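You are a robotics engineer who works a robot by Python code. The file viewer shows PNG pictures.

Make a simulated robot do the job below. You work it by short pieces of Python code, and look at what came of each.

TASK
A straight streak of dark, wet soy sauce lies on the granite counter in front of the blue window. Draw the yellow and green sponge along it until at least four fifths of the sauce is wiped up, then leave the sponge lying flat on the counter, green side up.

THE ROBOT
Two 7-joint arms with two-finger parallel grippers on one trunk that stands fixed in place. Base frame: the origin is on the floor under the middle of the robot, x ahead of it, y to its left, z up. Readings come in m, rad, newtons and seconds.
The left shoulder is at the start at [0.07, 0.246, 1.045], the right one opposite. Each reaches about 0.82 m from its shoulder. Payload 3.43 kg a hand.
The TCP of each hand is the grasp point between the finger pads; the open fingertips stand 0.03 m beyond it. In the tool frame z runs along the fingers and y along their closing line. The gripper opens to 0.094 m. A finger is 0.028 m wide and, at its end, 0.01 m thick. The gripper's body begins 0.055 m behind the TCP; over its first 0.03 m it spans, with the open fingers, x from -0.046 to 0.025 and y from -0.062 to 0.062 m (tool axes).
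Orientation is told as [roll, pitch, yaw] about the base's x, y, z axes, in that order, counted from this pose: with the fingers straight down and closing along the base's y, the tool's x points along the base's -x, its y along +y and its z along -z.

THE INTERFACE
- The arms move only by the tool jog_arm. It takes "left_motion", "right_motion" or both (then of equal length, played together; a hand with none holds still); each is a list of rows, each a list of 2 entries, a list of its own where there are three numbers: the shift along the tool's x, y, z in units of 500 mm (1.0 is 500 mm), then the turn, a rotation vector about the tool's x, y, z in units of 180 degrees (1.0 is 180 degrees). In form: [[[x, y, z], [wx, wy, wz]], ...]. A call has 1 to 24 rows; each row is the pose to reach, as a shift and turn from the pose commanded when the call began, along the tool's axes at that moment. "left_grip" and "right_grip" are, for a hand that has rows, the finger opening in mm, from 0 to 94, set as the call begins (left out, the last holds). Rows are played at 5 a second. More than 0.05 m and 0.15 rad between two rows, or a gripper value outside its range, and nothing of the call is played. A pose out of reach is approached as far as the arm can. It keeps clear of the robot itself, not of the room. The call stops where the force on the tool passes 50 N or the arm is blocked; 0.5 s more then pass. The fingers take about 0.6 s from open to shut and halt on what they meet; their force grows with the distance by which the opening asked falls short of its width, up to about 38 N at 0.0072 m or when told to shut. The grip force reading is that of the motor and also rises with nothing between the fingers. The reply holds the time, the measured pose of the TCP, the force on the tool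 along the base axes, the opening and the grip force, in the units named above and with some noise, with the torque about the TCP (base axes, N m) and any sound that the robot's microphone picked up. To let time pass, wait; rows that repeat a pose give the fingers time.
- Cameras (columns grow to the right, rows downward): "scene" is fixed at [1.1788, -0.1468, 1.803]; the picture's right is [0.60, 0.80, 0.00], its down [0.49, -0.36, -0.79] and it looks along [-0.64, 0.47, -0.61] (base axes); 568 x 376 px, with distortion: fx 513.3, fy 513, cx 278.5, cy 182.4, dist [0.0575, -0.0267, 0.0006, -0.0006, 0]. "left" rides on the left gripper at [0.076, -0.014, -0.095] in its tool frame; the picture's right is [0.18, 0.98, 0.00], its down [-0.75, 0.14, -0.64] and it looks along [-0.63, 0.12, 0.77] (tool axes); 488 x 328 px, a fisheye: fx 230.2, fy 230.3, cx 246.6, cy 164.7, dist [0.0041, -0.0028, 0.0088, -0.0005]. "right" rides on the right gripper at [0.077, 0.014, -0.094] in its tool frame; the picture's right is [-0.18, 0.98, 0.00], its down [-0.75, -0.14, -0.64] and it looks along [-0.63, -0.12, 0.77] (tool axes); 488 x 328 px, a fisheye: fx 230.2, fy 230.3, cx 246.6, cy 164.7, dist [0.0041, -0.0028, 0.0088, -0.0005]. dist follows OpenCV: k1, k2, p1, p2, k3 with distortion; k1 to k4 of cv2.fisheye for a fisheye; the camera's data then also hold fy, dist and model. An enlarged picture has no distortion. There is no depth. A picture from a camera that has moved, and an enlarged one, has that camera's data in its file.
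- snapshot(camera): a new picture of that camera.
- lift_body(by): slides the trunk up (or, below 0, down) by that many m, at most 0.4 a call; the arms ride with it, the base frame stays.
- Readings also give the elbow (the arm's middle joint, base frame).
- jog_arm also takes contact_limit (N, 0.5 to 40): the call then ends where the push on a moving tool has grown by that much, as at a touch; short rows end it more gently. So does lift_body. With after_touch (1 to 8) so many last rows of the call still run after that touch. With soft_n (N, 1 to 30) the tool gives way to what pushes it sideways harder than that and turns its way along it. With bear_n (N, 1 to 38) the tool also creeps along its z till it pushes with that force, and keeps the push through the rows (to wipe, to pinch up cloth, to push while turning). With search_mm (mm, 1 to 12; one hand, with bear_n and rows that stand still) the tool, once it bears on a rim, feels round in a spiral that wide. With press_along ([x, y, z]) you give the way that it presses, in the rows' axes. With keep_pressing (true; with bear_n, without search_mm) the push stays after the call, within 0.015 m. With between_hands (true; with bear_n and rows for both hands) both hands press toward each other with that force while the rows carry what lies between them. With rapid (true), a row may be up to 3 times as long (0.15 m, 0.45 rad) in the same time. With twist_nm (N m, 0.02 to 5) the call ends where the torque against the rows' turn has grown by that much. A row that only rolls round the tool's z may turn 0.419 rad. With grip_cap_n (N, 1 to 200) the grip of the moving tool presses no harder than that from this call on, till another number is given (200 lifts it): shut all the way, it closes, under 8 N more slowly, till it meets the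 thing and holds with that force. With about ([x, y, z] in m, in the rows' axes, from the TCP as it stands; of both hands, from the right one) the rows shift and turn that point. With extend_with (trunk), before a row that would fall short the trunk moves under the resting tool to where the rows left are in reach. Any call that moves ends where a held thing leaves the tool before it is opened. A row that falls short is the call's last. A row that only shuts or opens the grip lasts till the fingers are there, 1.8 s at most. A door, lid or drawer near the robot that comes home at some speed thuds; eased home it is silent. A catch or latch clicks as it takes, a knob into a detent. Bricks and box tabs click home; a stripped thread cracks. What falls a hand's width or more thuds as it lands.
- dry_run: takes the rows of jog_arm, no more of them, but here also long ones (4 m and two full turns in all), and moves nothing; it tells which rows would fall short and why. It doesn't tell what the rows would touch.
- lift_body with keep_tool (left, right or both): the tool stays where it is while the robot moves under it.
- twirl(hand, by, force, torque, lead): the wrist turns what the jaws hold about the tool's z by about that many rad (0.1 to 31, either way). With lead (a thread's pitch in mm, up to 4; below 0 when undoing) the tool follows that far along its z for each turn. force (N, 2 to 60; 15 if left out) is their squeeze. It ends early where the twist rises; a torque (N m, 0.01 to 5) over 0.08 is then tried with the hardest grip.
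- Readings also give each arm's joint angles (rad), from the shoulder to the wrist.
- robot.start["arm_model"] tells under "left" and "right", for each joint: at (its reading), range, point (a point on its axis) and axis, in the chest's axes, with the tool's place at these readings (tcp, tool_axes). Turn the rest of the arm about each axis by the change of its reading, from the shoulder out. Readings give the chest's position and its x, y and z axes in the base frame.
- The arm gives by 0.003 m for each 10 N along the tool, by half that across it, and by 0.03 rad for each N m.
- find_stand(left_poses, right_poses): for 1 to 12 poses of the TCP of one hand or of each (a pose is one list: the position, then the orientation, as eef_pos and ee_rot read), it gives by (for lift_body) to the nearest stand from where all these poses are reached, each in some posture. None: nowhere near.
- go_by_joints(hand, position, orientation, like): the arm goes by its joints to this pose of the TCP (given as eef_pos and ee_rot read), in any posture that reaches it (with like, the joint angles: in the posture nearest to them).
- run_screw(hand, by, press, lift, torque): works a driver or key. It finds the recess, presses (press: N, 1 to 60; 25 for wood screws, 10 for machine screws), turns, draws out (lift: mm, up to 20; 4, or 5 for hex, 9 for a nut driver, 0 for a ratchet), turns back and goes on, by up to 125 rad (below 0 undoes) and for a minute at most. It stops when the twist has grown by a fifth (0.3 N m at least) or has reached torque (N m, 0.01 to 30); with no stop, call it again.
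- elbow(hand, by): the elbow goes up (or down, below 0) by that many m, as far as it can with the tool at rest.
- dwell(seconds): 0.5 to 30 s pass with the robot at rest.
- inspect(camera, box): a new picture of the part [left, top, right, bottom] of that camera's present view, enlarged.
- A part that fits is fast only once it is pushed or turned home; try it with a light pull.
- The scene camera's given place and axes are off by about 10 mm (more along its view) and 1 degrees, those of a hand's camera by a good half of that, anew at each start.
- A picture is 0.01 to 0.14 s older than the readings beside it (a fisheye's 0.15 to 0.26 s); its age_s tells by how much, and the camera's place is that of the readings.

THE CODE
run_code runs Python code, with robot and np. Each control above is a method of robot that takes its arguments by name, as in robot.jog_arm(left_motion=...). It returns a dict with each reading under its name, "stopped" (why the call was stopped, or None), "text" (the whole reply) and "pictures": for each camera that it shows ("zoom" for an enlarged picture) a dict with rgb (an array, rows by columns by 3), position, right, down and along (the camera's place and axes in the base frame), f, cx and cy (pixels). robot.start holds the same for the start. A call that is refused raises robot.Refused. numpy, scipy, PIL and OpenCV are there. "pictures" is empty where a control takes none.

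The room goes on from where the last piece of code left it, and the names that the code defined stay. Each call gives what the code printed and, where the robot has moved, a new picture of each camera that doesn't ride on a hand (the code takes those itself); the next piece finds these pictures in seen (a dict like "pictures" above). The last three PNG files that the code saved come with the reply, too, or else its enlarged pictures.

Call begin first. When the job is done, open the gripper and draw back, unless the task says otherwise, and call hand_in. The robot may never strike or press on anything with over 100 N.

Request:
begin()

```text
The code runs in /workdir/runs/start0.
t: 0.0
left_eef_pos: [0.1858, 0.5953, 1.0696]
left_ee_rot: [0.0, -0.001, 0.0]
left_wrist_force: [-0.2, -0.2, -0.4]
left_ft_torque: [0.0, -0.01, 0.01]
left_opening: 0.0939
left_grasp_force: 0.0
left_joint angles: [2.684, -0.049, -1.546, 1.848, 0.953, -1.618, -1.169]
left_elbow: [0.1997, 0.2626, 1.3061]
right_eef_pos: [0.4198, 0.0523, 1.1672]
right_ee_rot: [0.001, 0.001, -0.001]
right_wrist_force: [0.0, 0.2, 0.2]
right_ft_torque: [-0.01, -0.01, 0.04]
right_opening: 0.0942
right_grasp_force: 0.1
right_joint angles: [2.517, 0.016, 1.251, 1.147, 1.777, 2.176, -2.843]
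right_elbow: [0.2478, -0.2211, 1.2762]
trunk travel left (down, up): [-0.625, 0.215]
chest position: [-0.0003, 0.0007, 1.0445]
chest axes: [[1.0, 0.0004, -0.0001], [-0.0004, 1.0, -0.0002], [0.0001, 0.0002, 1.0]]
at 0 s; pictures: scene
```

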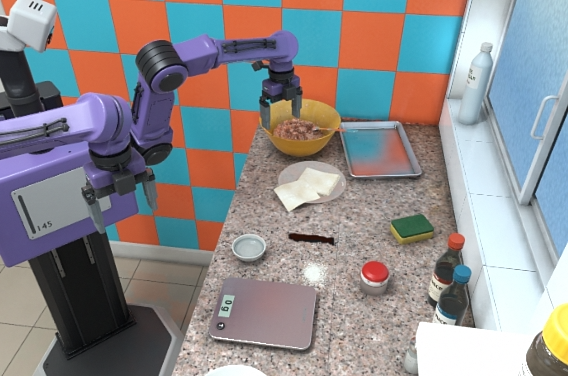

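```python
import cv2, json
from PIL import Image
print(robot.start.keys())
for k,v in robot.start['pictures']['scene'].items():
    if k!='rgb': print(k,v)
z=robot.inspect(camera='scene',box=[220,170,470,320])
print(z['text'])
Image.fromarray(z['pictures']['zoom']['rgb']).save('z.png')
for c in ['left','right']:
    r=robot.snapshot(camera=c)
    p=r['pictures'][c]
    print({k:v for k,v in p.items() if k!='rgb'})
    Image.fromarray(p['rgb']).resize((976,656)).save(c+'.png')
print(robot.start['arm_model'])
```

```text
dict_keys(['stopped', 'text', 't', 'left_eef_pos', 'left_ee_rot', 'left_wrist_force', 'left_ft_torque', 'left_opening', 'left_grasp_force', 'left_joint angles', 'left_elbow', 'right_eef_pos', 'right_ee_rot', 'right_wrist_force', 'right_ft_torque', 'right_opening', 'right_grasp_force', 'right_joint angles', 'right_elbow', 'trunk travel left (down, up)', 'chest position', 'chest axes', 'pictures', 'arm_model'])
position [ 1.1788 -0.1468  1.803 ]
right [0.5966 0.8026 0.    ]
down [ 0.4903 -0.3644 -0.7917]
along [-0.6354  0.4723 -0.6109]
f 513.3
cx 278.5
cy 182.4
fy 513.0
dist [ 0.0575 -0.0267  0.0006 -0.0006  0.    ]
model radial
age_s 0.134
2.28 times; it has an f, cx and cy of its own
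{'position': array([0.1097, 0.5794, 1.1643]), 'right': array([-1.837e-01,  9.830e-01,  3.000e-04]), 'down': array([0.7534, 0.1406, 0.6424]), 'along': array([ 0.6315,  0.1182, -0.7663]), 'f': 230.2, 'cx': 246.6, 'cy': 164.7, 'fy': 230.3, 'dist': array([ 0.0041, -0.0028,  0.0088, -0.0005]), 'model': 'fisheye', 'age_s': 0.204}
{'position': array([0.3449, 0.0666, 1.2618]), 'right': array([ 1.839e-01,  9.829e-01, -9.000e-04]), 'down': array([ 0.7531, -0.1402,  0.6428]), 'along': array([ 0.6317, -0.1189, -0.766 ]), 'f': 230.2, 'cx': 246.6, 'cy': 164.7, 'fy': 230.3, 'dist': array([ 0.0041, -0.0028,  0.0088, -0.0005]), 'model': 'fisheye', 'age_s': 0.2}
{'left': {'at': [2.68414, -0.04852, -1.54549, 1.84848, 0.9533, -1.61757, -1.16902], 'range': [[-1.15192, 2.96706], [-0.40143, 2.56563], [-2.56563, 2.56563], [0.03491, 2.51327], [-2.86234, 2.86234], [-2.86234, 2.86234], [-3.00197, 3.00197]], 'point': [[0.0699, 0.1769, 0.0001], [0.0699, 0.2461, 0.0001], [0.1082, 0.2419, 0.078], [0.1989, 0.2616, 0.2606], [0.2034, 0.3726, 0.2634], [0.1856, 0.594, 0.2147], [0.1856, 0.594, 0.1597]], 'axis': [[0.0, -1.0, -0.0002], [-0.8972, -0.0001, 0.4416], [-0.441, 0.0486, -0.8962], [-0.8964, 0.0251, 0.4425], [0.0786, -0.9736, 0.2144], [0.7967, -0.3393, 0.5001], [-0.0003, -0.0008, 1.0]], 'slides': [False, False, False, False, False, False, False], 'tcp': [0.1856, 0.5941, 0.0247], 'tool_axes': [[-1.0, 0.0004, -0.0003], [0.0004, 1.0, 0.0008], [0.0003, 0.0008, -1.0]]}, 'right': {'at': [2.51746, 0.01484, 1.25053, 1.14651, 1.77622, 2.1766, -2.84384], 'range': [[-1.15192, 2.96706], [-0.40143, 2.56563], [-2.56563, 2.56563], [0.03491, 2.51327], [-2.86234, 2.86234], [-2.86234, 2.86234], [-3.00197, 3.00197]], 'point': [[0.0699, -0.1773, 0.0], [0.0699, -0.2465, 0.0], [0.1206, -0.2478, 0.0705], [0.2469, -0.2227, 0.2299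], [0.3109, -0.1428, 0.2729], [0.4203, 0.0526, 0.3131], [0.4202, 0.0526, 0.2581]], 'axis': [[0.0, -1.0, -0.0002], [0.8116, 0.0001, -0.5842], [0.5842, -0.015, 0.8115], [-0.7676, 0.3147, 0.5584], [0.4808, 0.8588, 0.177], [-0.2543, 0.8279, -0.4999], [-0.0001, 0.0003, -1.0]], 'slides': [False, False, False, False, False, False, False], 'tcp': [0.4202, 0.0526, 0.1231], 'tool_axes': [[-1.0, -0.0003, 0.0001], [-0.0003, 1.0, 0.0003], [-0.0001, 0.0003, -1.0]]}}
at 0 s; pictures: z.png, left.png, right.png
```

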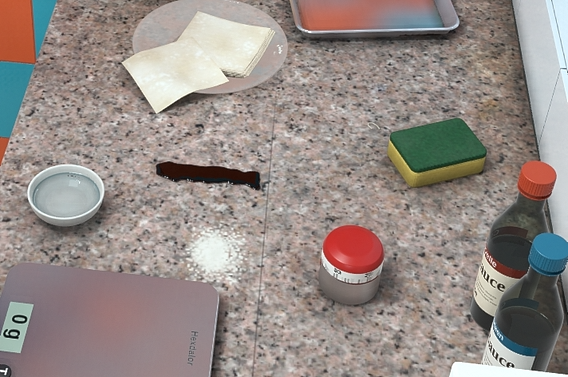

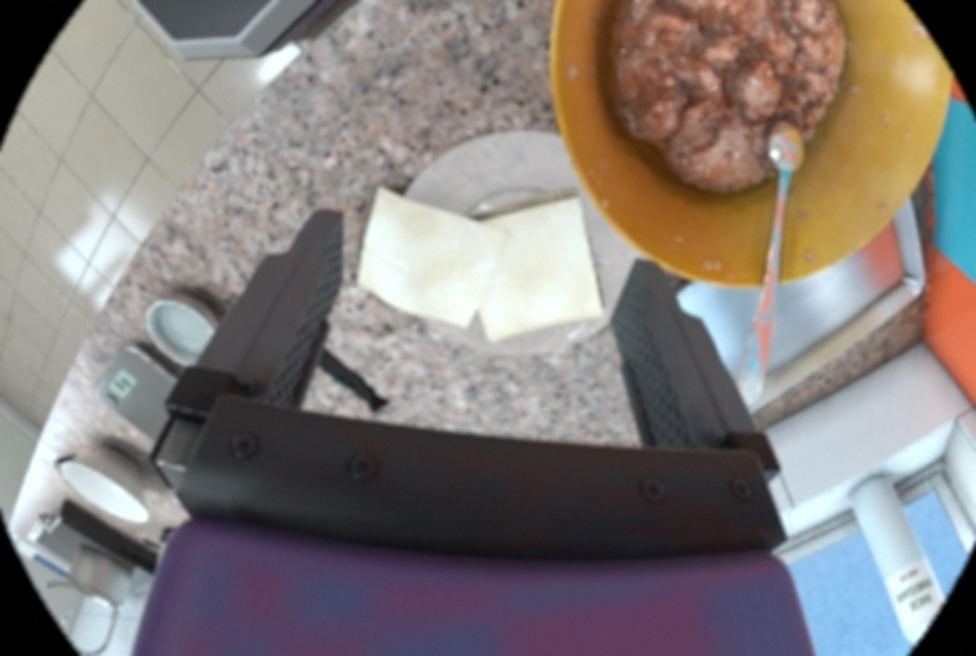

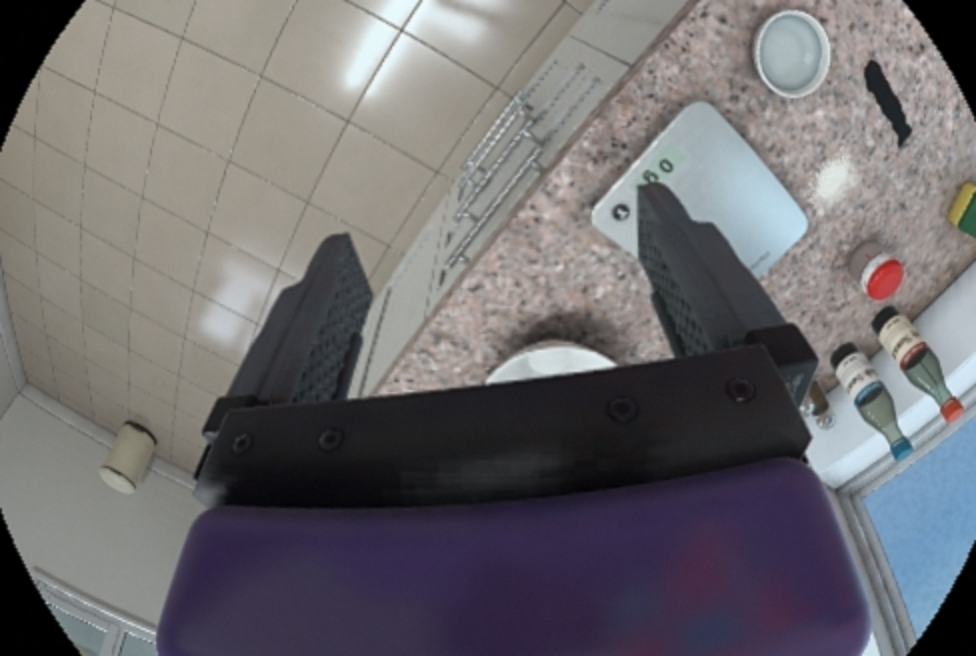

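```python
from scipy.spatial.transform import Rotation as Rot
def K(p): return np.array([[p['f'],0,p['cx']],[0,p.get('fy',p['f']),p['cy']],[0,0,1.]])
def ray(p,u,v):
    pt=np.array([[[u,v]]],float)
    m=p.get('model')
    if m=='fisheye':
        xd=(u-p['cx'])/p['f']; yd=(v-p['cy'])/p['fy']; td=np.hypot(xd,yd); k=p['dist']; t=td
        for _ in range(20): t=td/(1+k[0]*t**2+k[1]*t**4+k[2]*t**6+k[3]*t**8)
        s=np.sin(t)/max(td,1e-9); d=np.array([xd*s,yd*s,np.cos(t)])
    elif m=='radial':
        x,y=cv2.undistortPoints(pt,K(p),np.array(p['dist']))[0,0]; d=np.array([x,y,1])
    else:
        d=np.array([(u-p['cx'])/p['f'],(v-p['cy'])/p.get('fy',p['f']),1])
    d=d[0]*np.array(p['right'])+d[1]*np.array(p['down'])+d[2]*np.array(p['along'])
    return np.array(p['position']),d/np.linalg.norm(d)
def onz(p,u,v,z):
    o,d=ray(p,u,v); return o+d*(z-o[2])/d[2]
def tri(*rs):
    A=np.zeros((3,3));b=np.zeros(3)
    for o,d in rs:
        M=np.eye(3)-np.outer(d,d);A+=M;b+=M@o
    x=np.linalg.solve(A,b)
    return x,[round(float(np.linalg.norm(np.cross(x-o,d))),4) for o,d in rs]
def proj(p,X):
    X=np.atleast_2d(X)-p['position']
    c=np.stack([X@p['right'],X@p['down'],X@p['along']],1)
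    m=p.get('model')
    if m=='fisheye':
        r=np.hypot(c[:,0],c[:,1]);t=np.arctan2(r,c[:,2]);k=p['dist']
        td=t*(1+k[0]*t**2+k[1]*t**4+k[2]*t**6+k[3]*t**8)
        x=c[:,0]/r*td;y=c[:,1]/r*td
    else:
        x=c[:,0]/c[:,2];y=c[:,1]/c[:,2]
        if m=='radial':
            k1,k2,p1,p2,k3=p['dist'];r2=x*x+y*y;g=1+k1*r2+k2*r2**2+k3*r2**3
            x,y=x*g+2*p1*x*y+p2*(r2+2*x*x),y*g+p1*(r2+2*y*y)+2*p2*x*y
    return np.stack([x*p['f']+p['cx'],y*p.get('fy',p['f'])+p['cy']],1)
np.set_printoptions(precision=4,suppress=True)
Z0=z['pictures']['zoom']; S0=robot.start['pictures']['scene']
print({k:v for k,v in Z0.items() if k!='rgb'})
L0=robot.snapshot(camera='left')['pictures']['left'];R0=robot.snapshot(camera='right')['pictures']['right']
print('end near',tri(ray(Z0,157,169),ray(R0,871/2,62/2)))
print('end far',tri(ray(Z0,260,182),ray(R0,905/2,138/2),ray(L0,381/2,403/2)))
print('bowl',tri(ray(Z0,66,190),ray(R0,792/2,54/2),ray(L0,184/2,333/2)))
print('timer top',tri(ray(Z0,353,245),ray(R0,885/2,280/2)))
print('scale corner',tri(ray(Z0,216,285),ray(R0,805/2,226/2)))
print('flour',tri(ray(Z0,217,255),ray(R0,833/2,181/2)))
print('red cap',tri(ray(Z0,538,172),ray(R0,953/2,416/2)))
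a=robot.inspect(camera='scene',box=[370,195,460,255])['pictures']['zoom'];Image.fromarray(a['rgb']).save('a.png');Zs=a
a=robot.inspect(camera='scene',box=[265,205,360,268])['pictures']['zoom'];Image.fromarray(a['rgb']).save('b.png');Zt=a
```

```text
{'position': array([ 1.1788, -0.1468,  1.803 ]), 'right': array([0.5966, 0.8026, 0.    ]), 'down': array([ 0.4903, -0.3644, -0.7917]), 'along': array([-0.6354,  0.4723, -0.6109]), 'f': 1172.2, 'cx': 133.4, 'cy': 45.9, 'age_s': 0.134}
end near (array([0.4025, 0.4591, 0.8525]), [0.0093, 0.0093])
end far (array([0.4896, 0.5341, 0.8527]), [0.0143, 0.0105, 0.0046])
bowl (array([0.3971, 0.335 , 0.8845]), [0.0118, 0.0128, 0.002])
timer top (array([0.6557, 0.5131, 0.9032]), [0.014, 0.014])
scale corner (array([0.5891, 0.3863, 0.8692]), [0.0142, 0.0142])
flour (array([0.544 , 0.4294, 0.8489]), [0.0113, 0.0113])
red cap (array([0.7807, 0.6036, 1.0483]), [0.0145, 0.0145])
at 0 s; pictures: a.png, b.png
```

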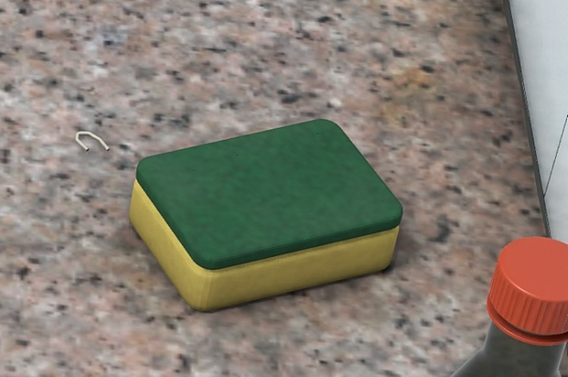

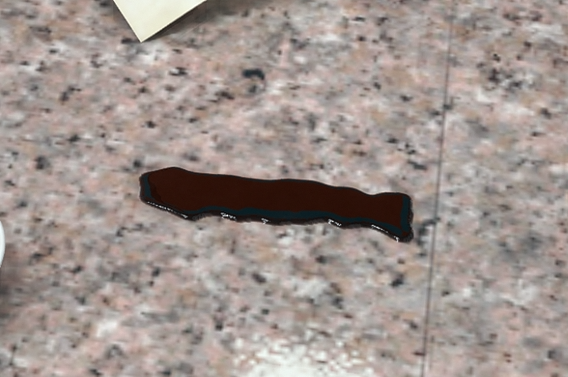

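```python
zc=0.85
for nm,uv in dict(a=(133,160),b=(331,114),c=(409,217),d=(203,274)).items(): print(nm,onz(Zs,*uv,zc+0.03))
print('bot',onz(Zs,200,314,zc),onz(Zs,398,265,zc))
for uv in [(140,188),(412,217)]: print('streak',onz(Zt,*uv,zc))
for nm,uv in dict(wrap=(290,210),bowlr=(266,250),bowl=(249,255),flour=(315,272),timer=(375,285),bottle=(443,298),tray=(421,178),tray2=(350,180),wall1=(444,180),wall2=(458,260),edge1=(235,190),edge2=(190,330),plate=(335,198)).items(): print(nm,onz(S0,*uv,zc))
```

```text
a [0.532  0.7081 0.88  ]
b [0.5624 0.7992 0.88  ]
c [0.6259 0.7747 0.88  ]
d [0.598  0.6798 0.88  ]
bot [0.5949 0.6877 0.85  ] [0.6248 0.7773 0.85  ]
streak [0.3931 0.4703 0.85  ]
streak [0.4795 0.5556 0.85  ]
wrap [0.3101 0.5396 0.85  ]
bowlr [0.3987 0.3927 0.85  ]
bowl [0.3872 0.3474 0.85  ]
flour [0.5328 0.4459 0.85  ]
timer [0.6505 0.5352 0.85  ]
bottle [0.7722 0.6348 0.85  ]
tray [0.4301 0.9534 0.85  ]
tray2 [0.3082 0.7725 0.85  ]
wall1 [0.4783 1.0013 0.85  ]
wall2 [0.7156 0.7625 0.85  ]
edge1 [0.14   0.4638 0.85  ]
edge2 [0.4987 0.1159 0.85  ]
plate [0.346 0.678 0.85 ]
at 0 s; pictures: none, as the robot has not moved
```

```python
from scipy.optimize import least_squares
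R0m=np.diag([-1.,1,-1])
def Rof(rpy): return Rot.from_euler('xyz',rpy).as_matrix()@R0m
def rpyof(R): return Rot.from_matrix(R@R0m.T).as_euler('xyz')
AM=robot.start['arm_model']['left']
def fk(q,chest=np.array([0,0.0007,1.0445])):
    R=np.eye(3);t=np.zeros(3);pts=[]
    for i in range(7):
        p=np.array(AM['point'][i]);a=np.array(AM['axis'][i]);a=a/np.linalg.norm(a)
        pts.append(R@p+t+chest)
        Ri=Rot.from_rotvec(a*(q[i]-AM['at'][i])).as_matrix()
        t=t+R@(p-Ri@p);R=R@Ri
    return R@np.array(AM['tcp'])+t+chest,R@np.array(AM['tool_axes']).T,pts
lo,hi=np.array(AM['range']).T
def ik(p,R,q0,chest=np.array([0,0.0007,1.0445]),w=0.002):
    def f(q):
        pp,RR,_=fk(q,chest)
        return np.r_[pp-p,0.2*Rot.from_matrix(RR@R.T).as_rotvec(),w*(q-q0)]
    s=least_squares(f,np.clip(q0,lo+.06,hi-.06),bounds=(lo+.05,hi-.05))
    return s.x,np.linalg.norm(s.fun[:6])
q0=np.array(robot.start['left_joint angles'])
print(fk(q0)[:2])
for tilt in [0,20,30,35,40,45]:
    for yaw,s in [(72,-1),(-108,1)]:
        rpy=np.radians([0,s*tilt,yaw]); p=np.array([0.577,0.73,0.885])
        r=robot.find_stand(left_poses=[list(p)+list(rpy)])
        q,e=ik(p,Rof(rpy),q0)
        print(tilt,yaw,r['text'],q.round(2),round(e,4))
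```

```text
(array([0.1855, 0.5948, 1.0696]), array([[-1.    ,  0.0006, -0.0002],
       [ 0.0006,  1.    ,  0.0015],
       [ 0.0002,  0.0015, -1.    ]]))
0 72 by: None [ 1.71  0.68 -0.98  0.19  1.4  -1.64  0.92] 0.0539
0 -108 by: None [ 1.71  0.68 -0.96  0.19  1.37 -1.64 -2.22] 0.0539
20 72 by: None [ 1.67  0.62 -1.12  0.2   1.31 -1.42  0.89] 0.0129
20 -108 by: None [ 1.67  0.62 -1.09  0.2   1.27 -1.42 -2.24] 0.0129
30 72 by: None [ 1.71  0.43 -1.21  0.52  1.25 -1.16  0.73] 0.0003
30 -108 by: None [ 1.75  0.45 -1.07  0.52  1.07 -1.13 -2.39] 0.0001
35 72 by: None [ 1.71  0.32 -1.25  0.7   1.26 -1.01  0.64] 0.0002
35 -108 by: None [ 1.8   0.36 -1.05  0.7   0.96 -0.94 -2.46] 0.0001
40 72 by: None [ 1.7   0.24 -1.28  0.82  1.27 -0.87  0.57] 0.0001
40 -108 by: None [ 1.83  0.3  -1.02  0.82  0.85 -0.77 -2.48] 0.0001
45 72 by: 0.0 [ 1.67  0.18 -1.31  0.92  1.29 -0.76  0.51] 0.0001
45 -108 by: 0.0 [ 1.85  0.26 -0.99  0.92  0.71 -0.61 -2.46] 0.0001
at 0 s; pictures: scene
```

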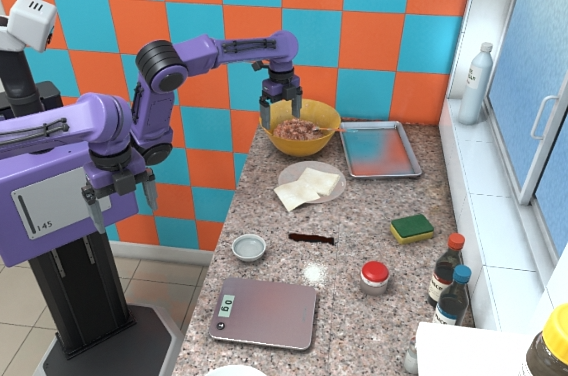

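```python
st=dict(robot.start)
def upd(r):
    for k,v in r.items():
        if k not in('pictures',): st[k]=v
def cur(): return np.array(st['left_eef_pos']),Rof(st['left_ee_rot'])
def rows_to(wps,step=0.03,rstep=0.11,start=None):
    p0,Ra=cur() if start is None else start
    rows=[];pp,RR=p0,Ra
    for p,R in wps:
        p=np.array(p,float)
        rv=Rot.from_matrix(RR.T@R).as_rotvec()
        n=max(1,int(np.ceil(max(np.linalg.norm(p-pp)/step,np.linalg.norm(rv)/rstep))))
        for i in range(1,n+1):
            s=i/n;P=pp+(p-pp)*s;Q=RR@Rot.from_rotvec(rv*s).as_matrix()
            rows.append([list(map(float,Ra.T@(P-p0)/0.5)),list(map(float,Rot.from_matrix(Ra.T@Q).as_rotvec()/np.pi))])
        pp,RR=p,R
    return rows
def show(r=None):
    print('stop',st.get('stopped'),'pos',np.array(st['left_eef_pos']),'rpy',np.degrees(st['left_ee_rot']).round(1),'F',st['left_wrist_force'],'T',st['left_ft_torque'],'open',st['left_opening'],'gf',st['left_grasp_force'],'q',st['left_joint angles'],'elb',st['left_elbow'],'chest',st.get('chest position'))
def mv(wps,step=0.03,rstep=0.11,hold=0,**kw):
    rows=rows_to(wps,step,rstep); rows+= [rows[-1]]*hold
    r=robot.jog_arm(left_motion=rows,**kw);upd(r);show();return r
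def dry(wps,**kw):
    r=robot.dry_run(left_motion=rows_to(wps,**kw));print(r['text']);return r
def RD(r,p,y): return Rof(np.radians([r,p,y]))
def snap(name,c='left',sc=2):
    p=robot.snapshot(camera=c)['pictures'][c]
    Image.fromarray(p['rgb']).resize((p['rgb'].shape[1]*sc,p['rgb'].shape[0]*sc),Image.BICUBIC).save(name+'.png');return p
w=[([0.26,0.56,1.13],RD(0,0,-15)),([0.42,0.52,1.10],RD(0,15,-108))]
dry(w)
```

```text
every row is in reach
at 0 s; pictures: scene
```

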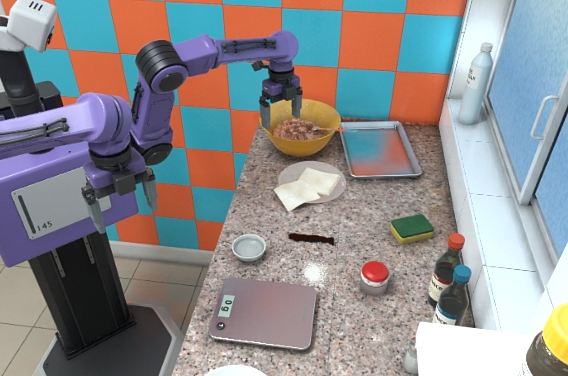

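```python
mv(w)
robot.dwell(seconds=0.5)
P1=snap('p1');print({k:v for k,v in P1.items() if k!='rgb'})
```

```text
stop None pos [0.4212 0.5199 1.0997] rpy [  -0.2   15.1 -108.1] F [-0.9, 1.3, 0.6] T [-0.03, 0.01, -0.03] open 0.0939 gf 0.0 q [2.712, -0.232, -0.97, 1.642, 0.806, -1.415, -2.429] elb [0.2043, 0.2023, 1.2985] chest [-0.0, -0.0003, 1.0437]
{'position': array([0.4226, 0.5689, 1.2112]), 'right': array([ 0.9898, -0.1349,  0.0458]), 'down': array([-0.1415, -0.8942,  0.4246]), 'along': array([-0.0164, -0.4267, -0.9043]), 'f': 230.2, 'cx': 246.6, 'cy': 164.7, 'fy': 230.3, 'dist': array([ 0.0041, -0.0028,  0.0088, -0.0005]), 'model': 'fisheye', 'age_s': 0.2}
at 5 s; pictures: scene, p1.png
```

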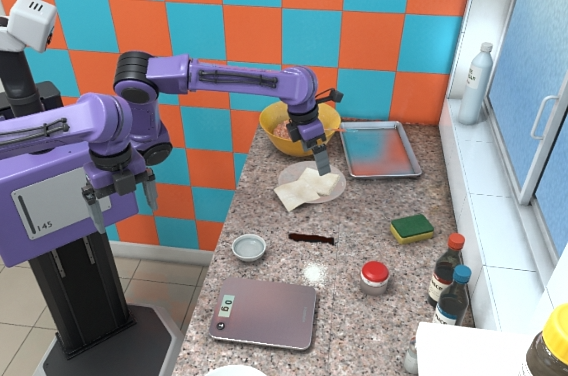

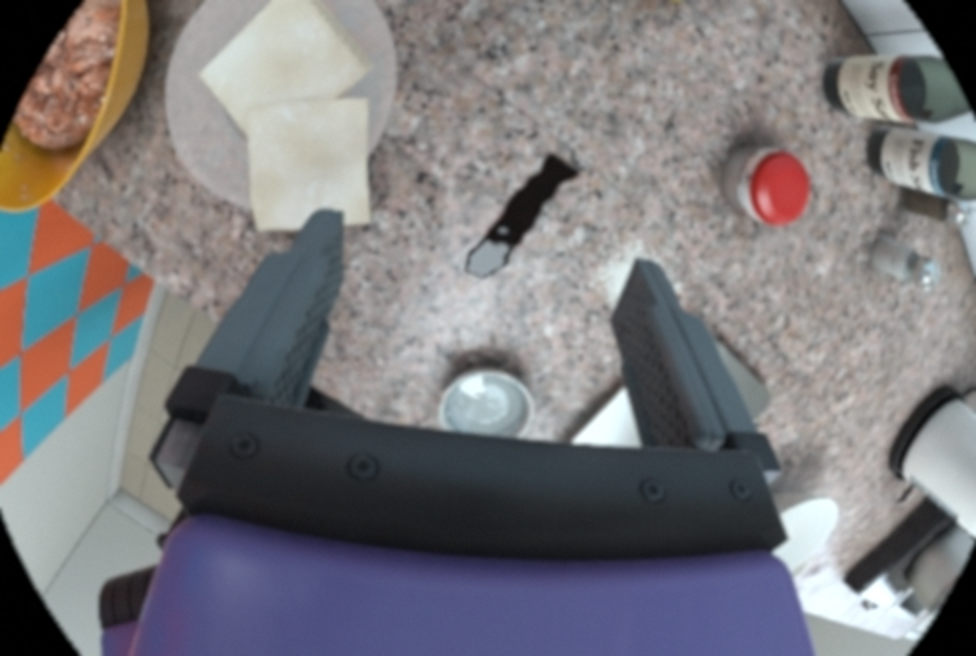

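```python
for uv in [(474,273),(565,162)]: print(onz(P1,uv[0]/2-.25,uv[1]/2-.25,0.85))
mv([([0.45,0.56,0.99],RD(0,40,-108))]);robot.dwell(seconds=0.5)
P2=snap('p2')
w=[([0.555,0.68,0.99],RD(0,40,-108))]
dry(w);mv(w);robot.dwell(seconds=0.5)
P3=snap('p3')
```

```text
[0.407  0.4522 0.85  ]
[0.4907 0.5332 0.85  ]
stop None pos [0.4489 0.559  0.9893] rpy [   0.5   39.7 -107.8] F [-0.5, -0.7, 0.3] T [0.0, 0.0, 0.02] open 0.0939 gf 0.0 q [2.566, -0.279, -0.838, 1.939, 0.496, -0.482, -2.569] elb [0.2421, 0.1891, 1.2731] chest [-0.0002, -0.0005, 1.044]
every row is in reach
stop None pos [0.5551 0.6818 0.9911] rpy [  -0.3   39.9 -107.8] F [0.6, -1.2, 0.5] T [0.04, -0.01, 0.02] open 0.0939 gf 0.2 q [2.238, 0.166, -0.876, 1.138, 0.422, -0.773, -2.368] elb [0.3033, 0.3175, 1.2074] chest [0.0002, 0.0004, 1.0449]
at 9 s; pictures: scene, p2.png, p3.png
```

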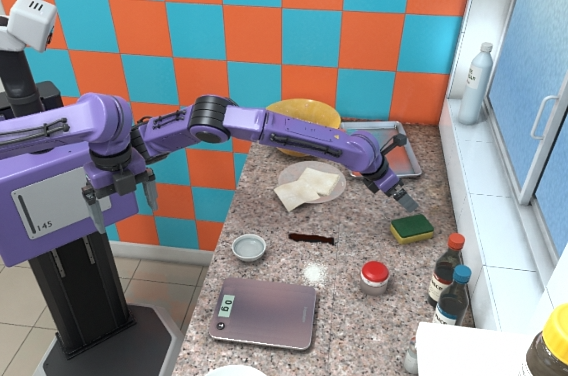

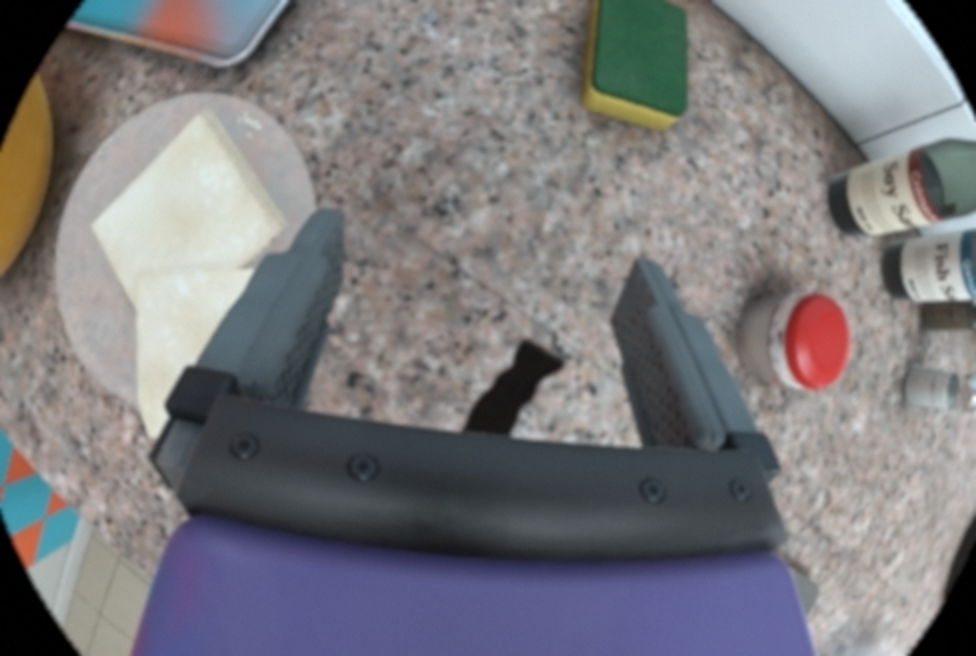

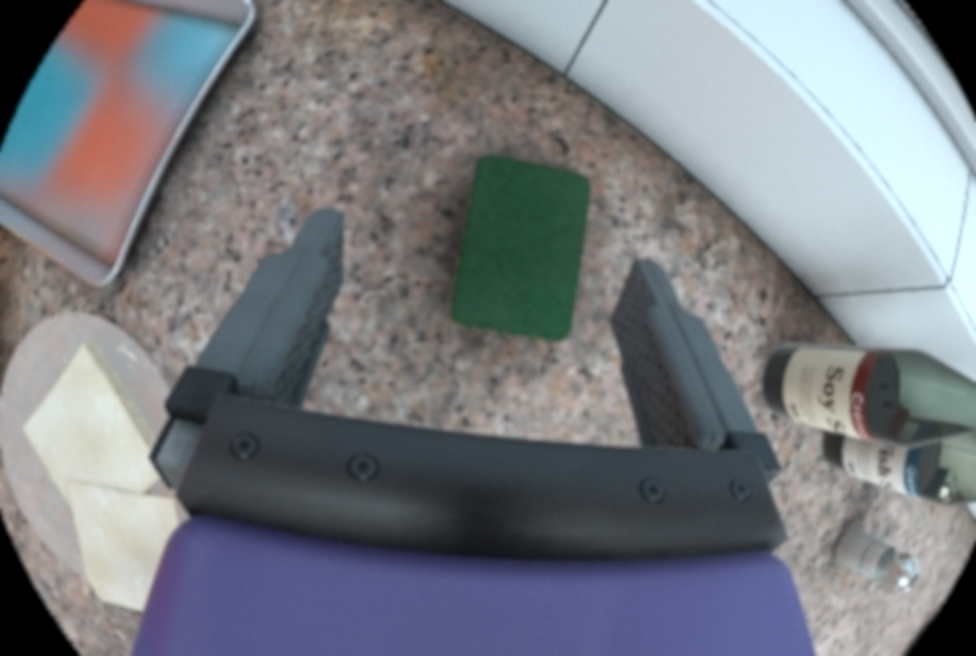

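```python
def r2(p,u,v): return ray(p,u/2-.25,v/2-.25)
def o2(p,u,v,z): return onz(p,u/2-.25,v/2-.25,z)
print('streak corners',tri(r2(P1,551,154),r2(P2,525,340)),tri(r2(P1,578,173),r2(P2,565,363)))
print('sponge top',tri(r2(P2,592,87),r2(P3,451,321)),tri(r2(P2,686,116),r2(P3,569,342)))
print('wrapper',tri(r2(P1,201,75),r2(P2,93,228),r2(P3,24,428)))
for zz in (0.875,0.88,0.885):
    C=np.array([o2(P3,*uv,zz) for uv in [(451,322),(481,153),(592,175),(569,342)]]);print(C,C.mean(0),np.linalg.norm(C-np.roll(C,1,0),axis=1))
def ortho(p,z,x0,x1,y0,y1,res=0.0005):
    xs=np.arange(x0,x1,res);ys=np.arange(y1,y0,-res);X,Y=np.meshgrid(xs,ys)
    uv=proj(p,np.stack([X.ravel(),Y.ravel(),np.full(X.size,z)],1)).astype(np.float32)
    return cv2.remap(p['rgb'],uv[:,0].reshape(X.shape),uv[:,1].reshape(X.shape),cv2.INTER_CUBIC)
# counter height by texture match between two hand views
for zz in np.arange(0.835,0.870,0.003):
    a=cv2.cvtColor(ortho(P2,zz,0.44,0.53,0.63,0.72),cv2.COLOR_RGB2GRAY).astype(np.float32)
    b=cv2.cvtColor(ortho(P3,zz,0.44,0.53,0.63,0.72),cv2.COLOR_RGB2GRAY).astype(np.float32)
    a=cv2.cvtColor(ortho(P1,zz,0.43,0.54,0.57,0.66),cv2.COLOR_RGB2GRAY).astype(np.float32)
    b=cv2.cvtColor(ortho(P2,zz,0.43,0.54,0.57,0.66),cv2.COLOR_RGB2GRAY).astype(np.float32)
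    s1=cv2.phaseCorrelate(a,b)
    a=cv2.cvtColor(ortho(P2,zz,0.47,0.54,0.66,0.78),cv2.COLOR_RGB2GRAY).astype(np.float32)
    b=cv2.cvtColor(ortho(P3,zz,0.47,0.54,0.66,0.78),cv2.COLOR_RGB2GRAY).astype(np.float32)
    print(round(zz,3),np.round(s1[0],1),round(s1[1],2),cv2.phaseCorrelate(a,b))
Image.fromarray(ortho(P1,0.85,0.25,0.70,0.30,0.70)).save('o1.png')
```

```text
streak corners (array([0.4714, 0.5461, 0.9019]), [0.0015, 0.0015]) (array([0.497 , 0.527 , 0.8664]), [0.0016, 0.0016])
sponge top (array([0.546 , 0.6846, 0.8715]), [0.002, 0.002]) (array([0.6059, 0.6633, 0.8733]), [0.0023, 0.0023])
wrapper (array([0.2178, 0.6626, 0.8649]), [0.0008, 0.0006, 0.001])
[[0.5474 0.6827 0.875 ]
 [0.5775 0.7706 0.875 ]
 [0.6375 0.7513 0.875 ]
 [0.6072 0.6619 0.875 ]] [0.5924 0.7166 0.875 ] [0.0634 0.0929 0.063  0.0943]
[[0.5472 0.6827 0.88  ]
 [0.5768 0.7687 0.88  ]
 [0.6355 0.7498 0.88  ]
 [0.6058 0.6623 0.88  ]] [0.5913 0.7159 0.88  ] [0.062  0.0909 0.0617 0.0924]
[[0.5471 0.6827 0.885 ]
 [0.576  0.7668 0.885 ]
 [0.6334 0.7483 0.885 ]
 [0.6045 0.6628 0.885 ]] [0.5903 0.7151 0.885 ] [0.0607 0.089  0.0603 0.0904]
0.835 [ 0.5 -0.3] 0.47 ((-1.145544467229172, 13.025496648539345), 0.29204555518097347)
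0.838 [ 0.5 -0.3] 0.47 ((-0.19873269018125939, 9.316278733198544), 0.4182414707210329)
0.841 [ 0.5 -0.4] 0.5 ((0.6176128629329298, 7.048703739505527), 0.37541724255791414)
0.844 [ 0.5 -0.4] 0.52 ((2.9469463129614155, 0.8225520261052992), 0.17846215466658275)
0.847 [ 0.5 -0.4] 0.55 ((3.3963088635763654, 0.336767524851453), 0.16663608777302283)
0.85 [ 0.4 -0.4] 0.58 ((2.6766139003164255, -1.0919666987741579), 0.07166589123231393)
0.853 [ 0.4 -0.4] 0.61 ((0.8128276793899261, 0.5137201467428127), 0.027897212405999502)
0.856 [ 0.5 -0.4] 0.64 ((2.254548926292287, -0.5052281326927925), 0.07909297104235048)
0.859 [ 0.4 -0.2] 0.65 ((1.8671286485203922, -0.867071302789995), 0.05697403351465861)
0.862 [ 0.4 -0.2] 0.66 ((-0.35955372173674505, -1.6867428307414372), 0.018694612052705555)
0.865 [ 0.4 -0.2] 0.62 ((-1.1358378972242775, -4.129633119998502), 0.0137569691295977)
0.868 [ 0.4 -0.1] 0.56 ((-0.4998446270073629, -1.7620112652862758), 0.015534242766874809)
at 9 s; pictures: o1.png
```

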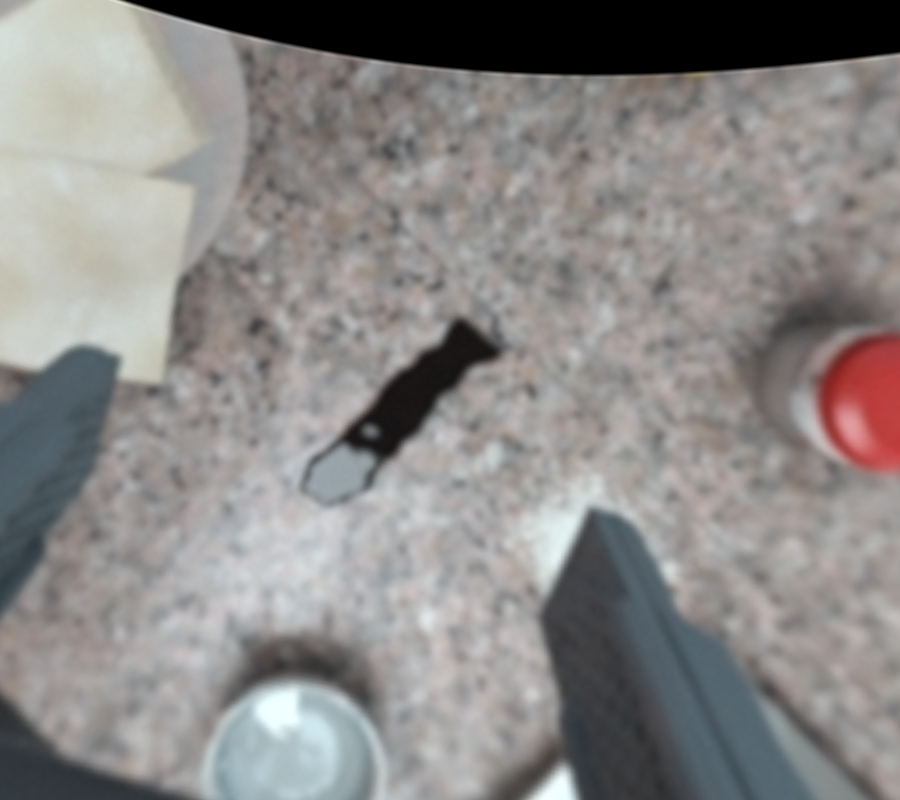

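```python
Rg=RD(0,32,-109)
ax=np.array([np.cos(np.radians(71)),np.sin(np.radians(71)),0])
sc=np.array([0.593,0.717,0])
g=sc-0.013*ax
w=[(g+[0,0,0.945],Rg),(g+[0,0,0.875],Rg)]
dry(w)
mv(w[:1]);robot.dwell(seconds=0.5)
P4=snap('p4')
p,R=cur()
for y in(-0.047,0.047):
    for x in (-0.014,0,0.014): print(x,y,proj(P4,p+R@[x,y,0.03])*2+.5)
```

```text
every row is in reach
stop None pos [0.5893 0.7046 0.9453] rpy [  -0.2   32.4 -109.1] F [0.5, -0.1, -0.1] T [0.0, 0.02, -0.01] open 0.0939 gf 0.0 q [2.023, 0.414, -0.742, 0.672, 0.485, -1.054, -2.281] elb [0.3113, 0.3809, 1.1361] chest [0.0003, 0.0006, 1.0449]
-0.014 -0.047 [[346.1593 278.5014]]
0 -0.047 [[346.2328 242.3753]]
0.014 -0.047 [[346.995  202.6611]]
-0.014 0.047 [[615.2979 318.6639]]
0 0.047 [[628.9906 286.804 ]]
0.014 0.047 [[643.4792 251.9415]]
at 11 s; pictures: scene, p4.png
```

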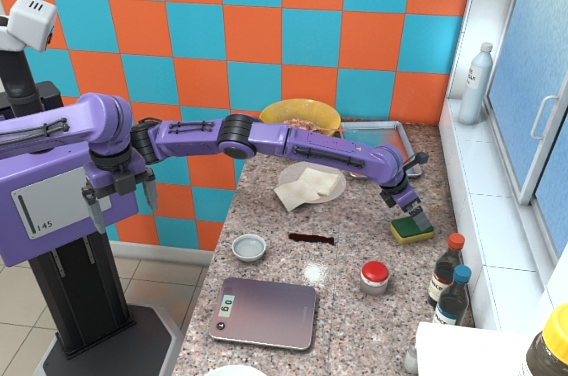

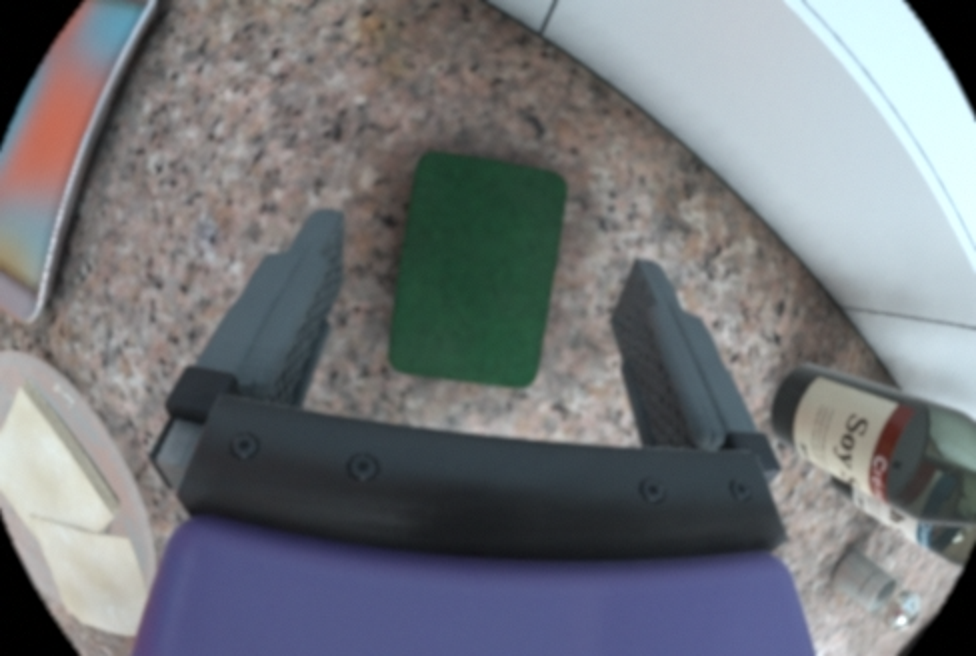

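```python
def sponge(p,z):
    x0,x1,y0,y1=st['left_eef_pos'][0]-.1,st['left_eef_pos'][0]+.1,st['left_eef_pos'][1]-.1,st['left_eef_pos'][1]+.12
    o=ortho(p,z,x0,x1,y0,y1).astype(int)
    m=((o[...,1]>o[...,0]*1.35)&(o[...,1]>o[...,2]*1.1)).astype(np.uint8)
    cs,_=cv2.findContours(m,cv2.RETR_EXTERNAL,cv2.CHAIN_APPROX_NONE);c=max(cs,key=cv2.contourArea)
    (u,v),(a,b),an=cv2.minAreaRect(c)
    return np.array([x0+u*.0005,y1-v*.0005]),a*.0005,b*.0005,(-an)%90
for zz in (0.868,0.872,0.876,0.88): print(zz,sponge(P3,zz),sponge(P4,zz))
```

```text
0.868 (array([0.5928, 0.7175]), 0.06557799530029297, 0.09664877319335938, 70.76932907104492) (array([0.5923, 0.7176]), 0.06651840209960938, 0.0976505126953125, 70.97439384460449)
0.872 (array([0.5918, 0.7172]), 0.06452040100097656, 0.09489778137207032, 71.28826141357422) (array([0.592 , 0.7177]), 0.06523828125, 0.09560157012939453, 71.20011329650879)
0.876 (array([0.591 , 0.7165]), 0.06355034637451172, 0.09346942138671875, 71.28826141357422) (array([0.5918, 0.7177]), 0.06392955780029297, 0.09363424682617187, 70.7960262298584)
0.88 (array([0.5902, 0.716 ]), 0.06229225921630859, 0.09188121032714844, 71.37213706970215) (array([0.5916, 0.7178]), 0.06251302337646485, 0.09168187713623047, 70.79602432250977)
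at 11 s; pictures: none, as the robot has not moved
```

```python
sc=np.array([0.592,0.7177,0]);g=sc-0.013*ax
mv([(g+[0,0,0.90],Rg)],step=0.012,contact_limit=5)
r=mv([(g+[0,0,0.868],Rg)],step=0.002,contact_limit=3)
print(r['text'])
P5=snap('p5')
a=robot.inspect(camera='scene',box=[350,165,470,255])['pictures']['zoom'];Image.fromarray(a['rgb']).save('a.png')
```

```text
stop None pos [0.5877 0.7033 0.9006] rpy [   0.4   32.3 -108.9] F [0.4, -0.1, -1.3] T [0.03, -0.03, -0.01] open 0.0939 gf 0.0 q [1.972, 0.41, -0.714, 0.733, 0.468, -0.934, -2.307] elb [0.3167, 0.3804, 1.1271] chest [0.0004, 0.0009, 1.0449]
stop stopped in row 12 (left hand): the force on the tool changed by as much as was asked; the commanded pose now lies on the row's line, as far along as the tool got pos [0.5878 0.7057 0.8829] rpy [   0.1   31.8 -109. ] F [0.5, 0.3, 0.3] T [0.03, 0.0, -0.03] open 0.0939 gf 0.0 q [1.934, 0.428, -0.693, 0.707, 0.464, -0.929, -2.306] elb [0.3169, 0.385, 1.1138] chest [0.0003, 0.0007, 1.0448]
t: 16.2
left_eef_pos: [0.5878, 0.7057, 0.8829]
left_ee_rot: [0.001, 0.555, -1.903]
left_wrist_force: [0.5, 0.3, 0.3]
left_ft_torque: [0.03, 0.0, -0.03]
left_opening: 0.0939
left_grasp_force: 0.0
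left_joint angles: [1.934, 0.428, -0.693, 0.707, 0.464, -0.929, -2.306]
left_elbow: [0.3169, 0.385, 1.1138]
right_eef_pos: [0.4198, 0.0522, 1.167]
right_ee_rot: [0.001, 0.001, -0.001]
right_wrist_force: [-0.5, 0.4, 0.1]
right_ft_torque: [0.0, -0.01, 0.01]
right_opening: 0.0942
right_grasp_force: 0.1
right_joint angles: [2.517, 0.016, 1.251, 1.147, 1.777, 2.176, -2.843]
right_elbow: [0.2454, -0.2195, 1.2739]
left joints allow a turn about the tool's z of: [0.873, -5.411]
trunk travel left (down, up): [-0.625, 0.215]
chest position: [0.0003, 0.0007, 1.0448]
chest axes: [[1.0, 0.0, -0.0001], [0.0, 1.0, -0.0001], [0.0001, 0.0001, 1.0]]
stopped in row 12 (left hand): the force on the tool changed by as much as was asked; the commanded pose now lies on the row's line, as far along as the tool got
at 16 s; pictures: scene, p5.png, a.png
```

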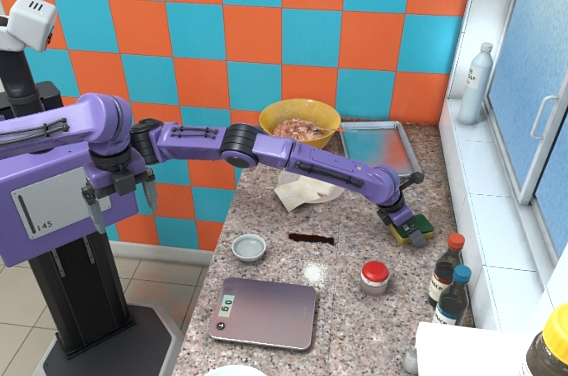

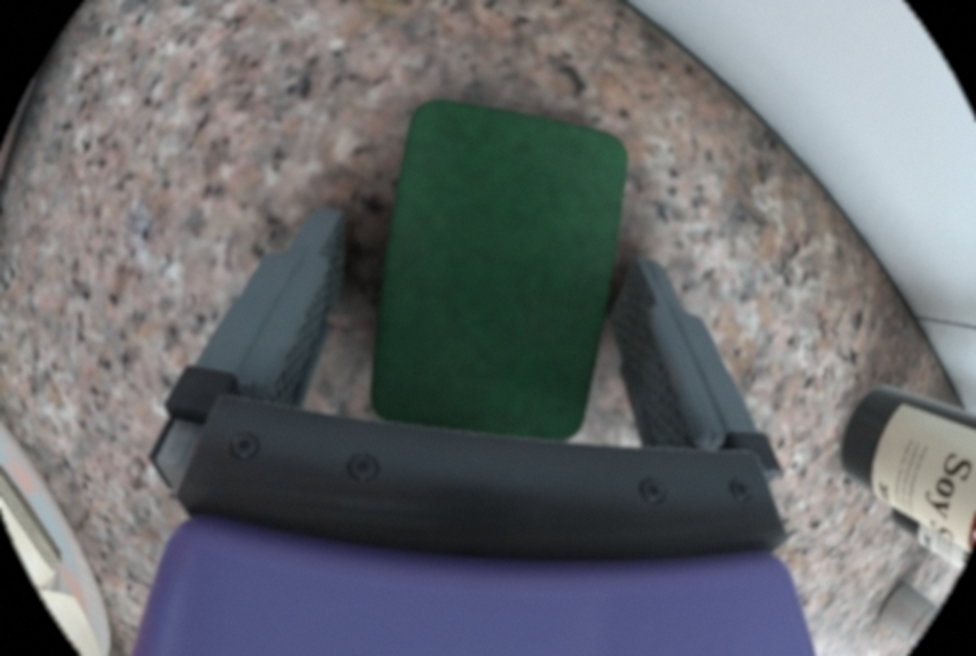

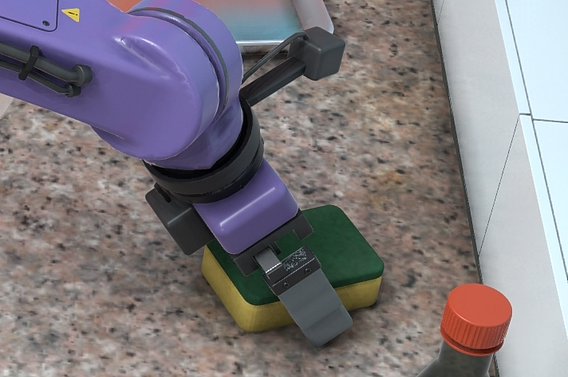

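```python
mv([(g+[0,0,0.8885],Rg)],hold=1)
r=robot.jog_arm(left_motion=[[[0,0,0],[0,0,0]]]*8,left_grip=0,grip_cap_n=20);upd(r);show()
P6=snap('p6')
a=robot.inspect(camera='scene',box=[350,165,470,255])['pictures']['zoom'];Image.fromarray(a['rgb']).save('a.png')
```

```text
stop None pos [0.5878 0.7043 0.8879] rpy [  -0.1   31.9 -109.1] F [-0.5, 0.6, -0.2] T [-0.01, -0.02, 0.0] open 0.0939 gf 0.1 q [1.946, 0.422, -0.698, 0.714, 0.461, -0.935, -2.302] elb [0.3172, 0.3837, 1.1217] chest [0.0004, 0.0008, 1.0449]
stop None pos [0.5885 0.7031 0.8918] rpy [  -0.2   32.3 -109.3] F [0.4, 0.6, 4.7] T [0.04, -0.03, -0.03] open 0.0259 gf 17.4 q [1.953, 0.419, -0.7, 0.723, 0.452, -0.925, -2.304] elb [0.3173, 0.3827, 1.123] chest [-0.0002, 0.0001, 1.0449]
at 23 s; pictures: scene, p6.png, a.png
```

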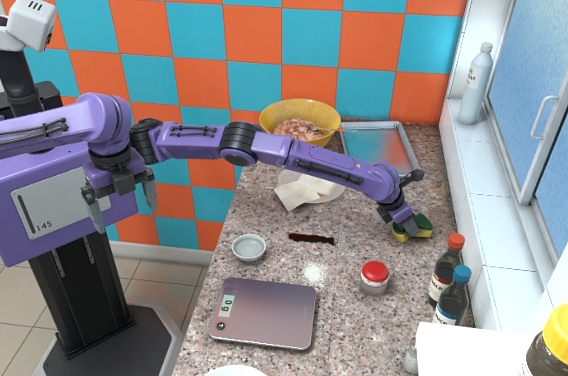

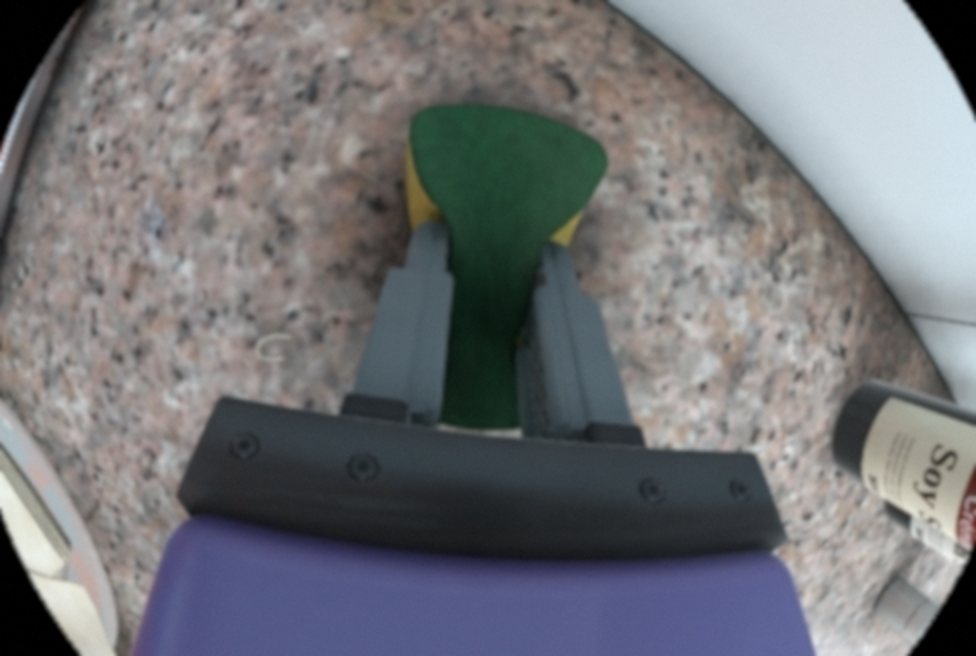

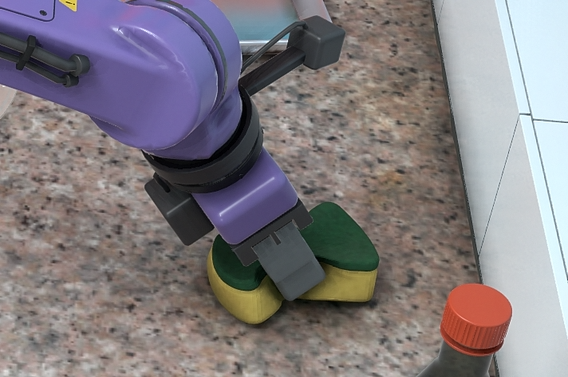

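```python
for gmm in (34,45):
    r=robot.jog_arm(left_motion=[[[0,0,0],[0,0,0]]]*4,left_grip=gmm);upd(r);show()
P6=snap('p6')
a=robot.inspect(camera='scene',box=[350,165,470,255])['pictures']['zoom'];Image.fromarray(a['rgb']).save('a.png')
```

```text
stop None pos [0.5887 0.7033 0.8921] rpy [  -0.2   32.3 -109.3] F [-0.7, -0.1, 2.2] T [0.0, -0.07, -0.01] open 0.0358 gf 10.1 q [1.957, 0.417, -0.7, 0.726, 0.45, -0.925, -2.304] elb [0.316, 0.3812, 1.1246] chest [0.0001, 0.0004, 1.0449]
stop None pos [0.5871 0.7047 0.8919] rpy [  -0.2   32.3 -109.3] F [0.1, -0.6, 1.4] T [0.03, 0.0, 0.02] open 0.0466 gf 6.0 q [1.955, 0.417, -0.7, 0.728, 0.45, -0.922, -2.306] elb [0.316, 0.3812, 1.1246] chest [0.0002, 0.0006, 1.0449]
at 26 s; pictures: scene, p6.png, a.png
```

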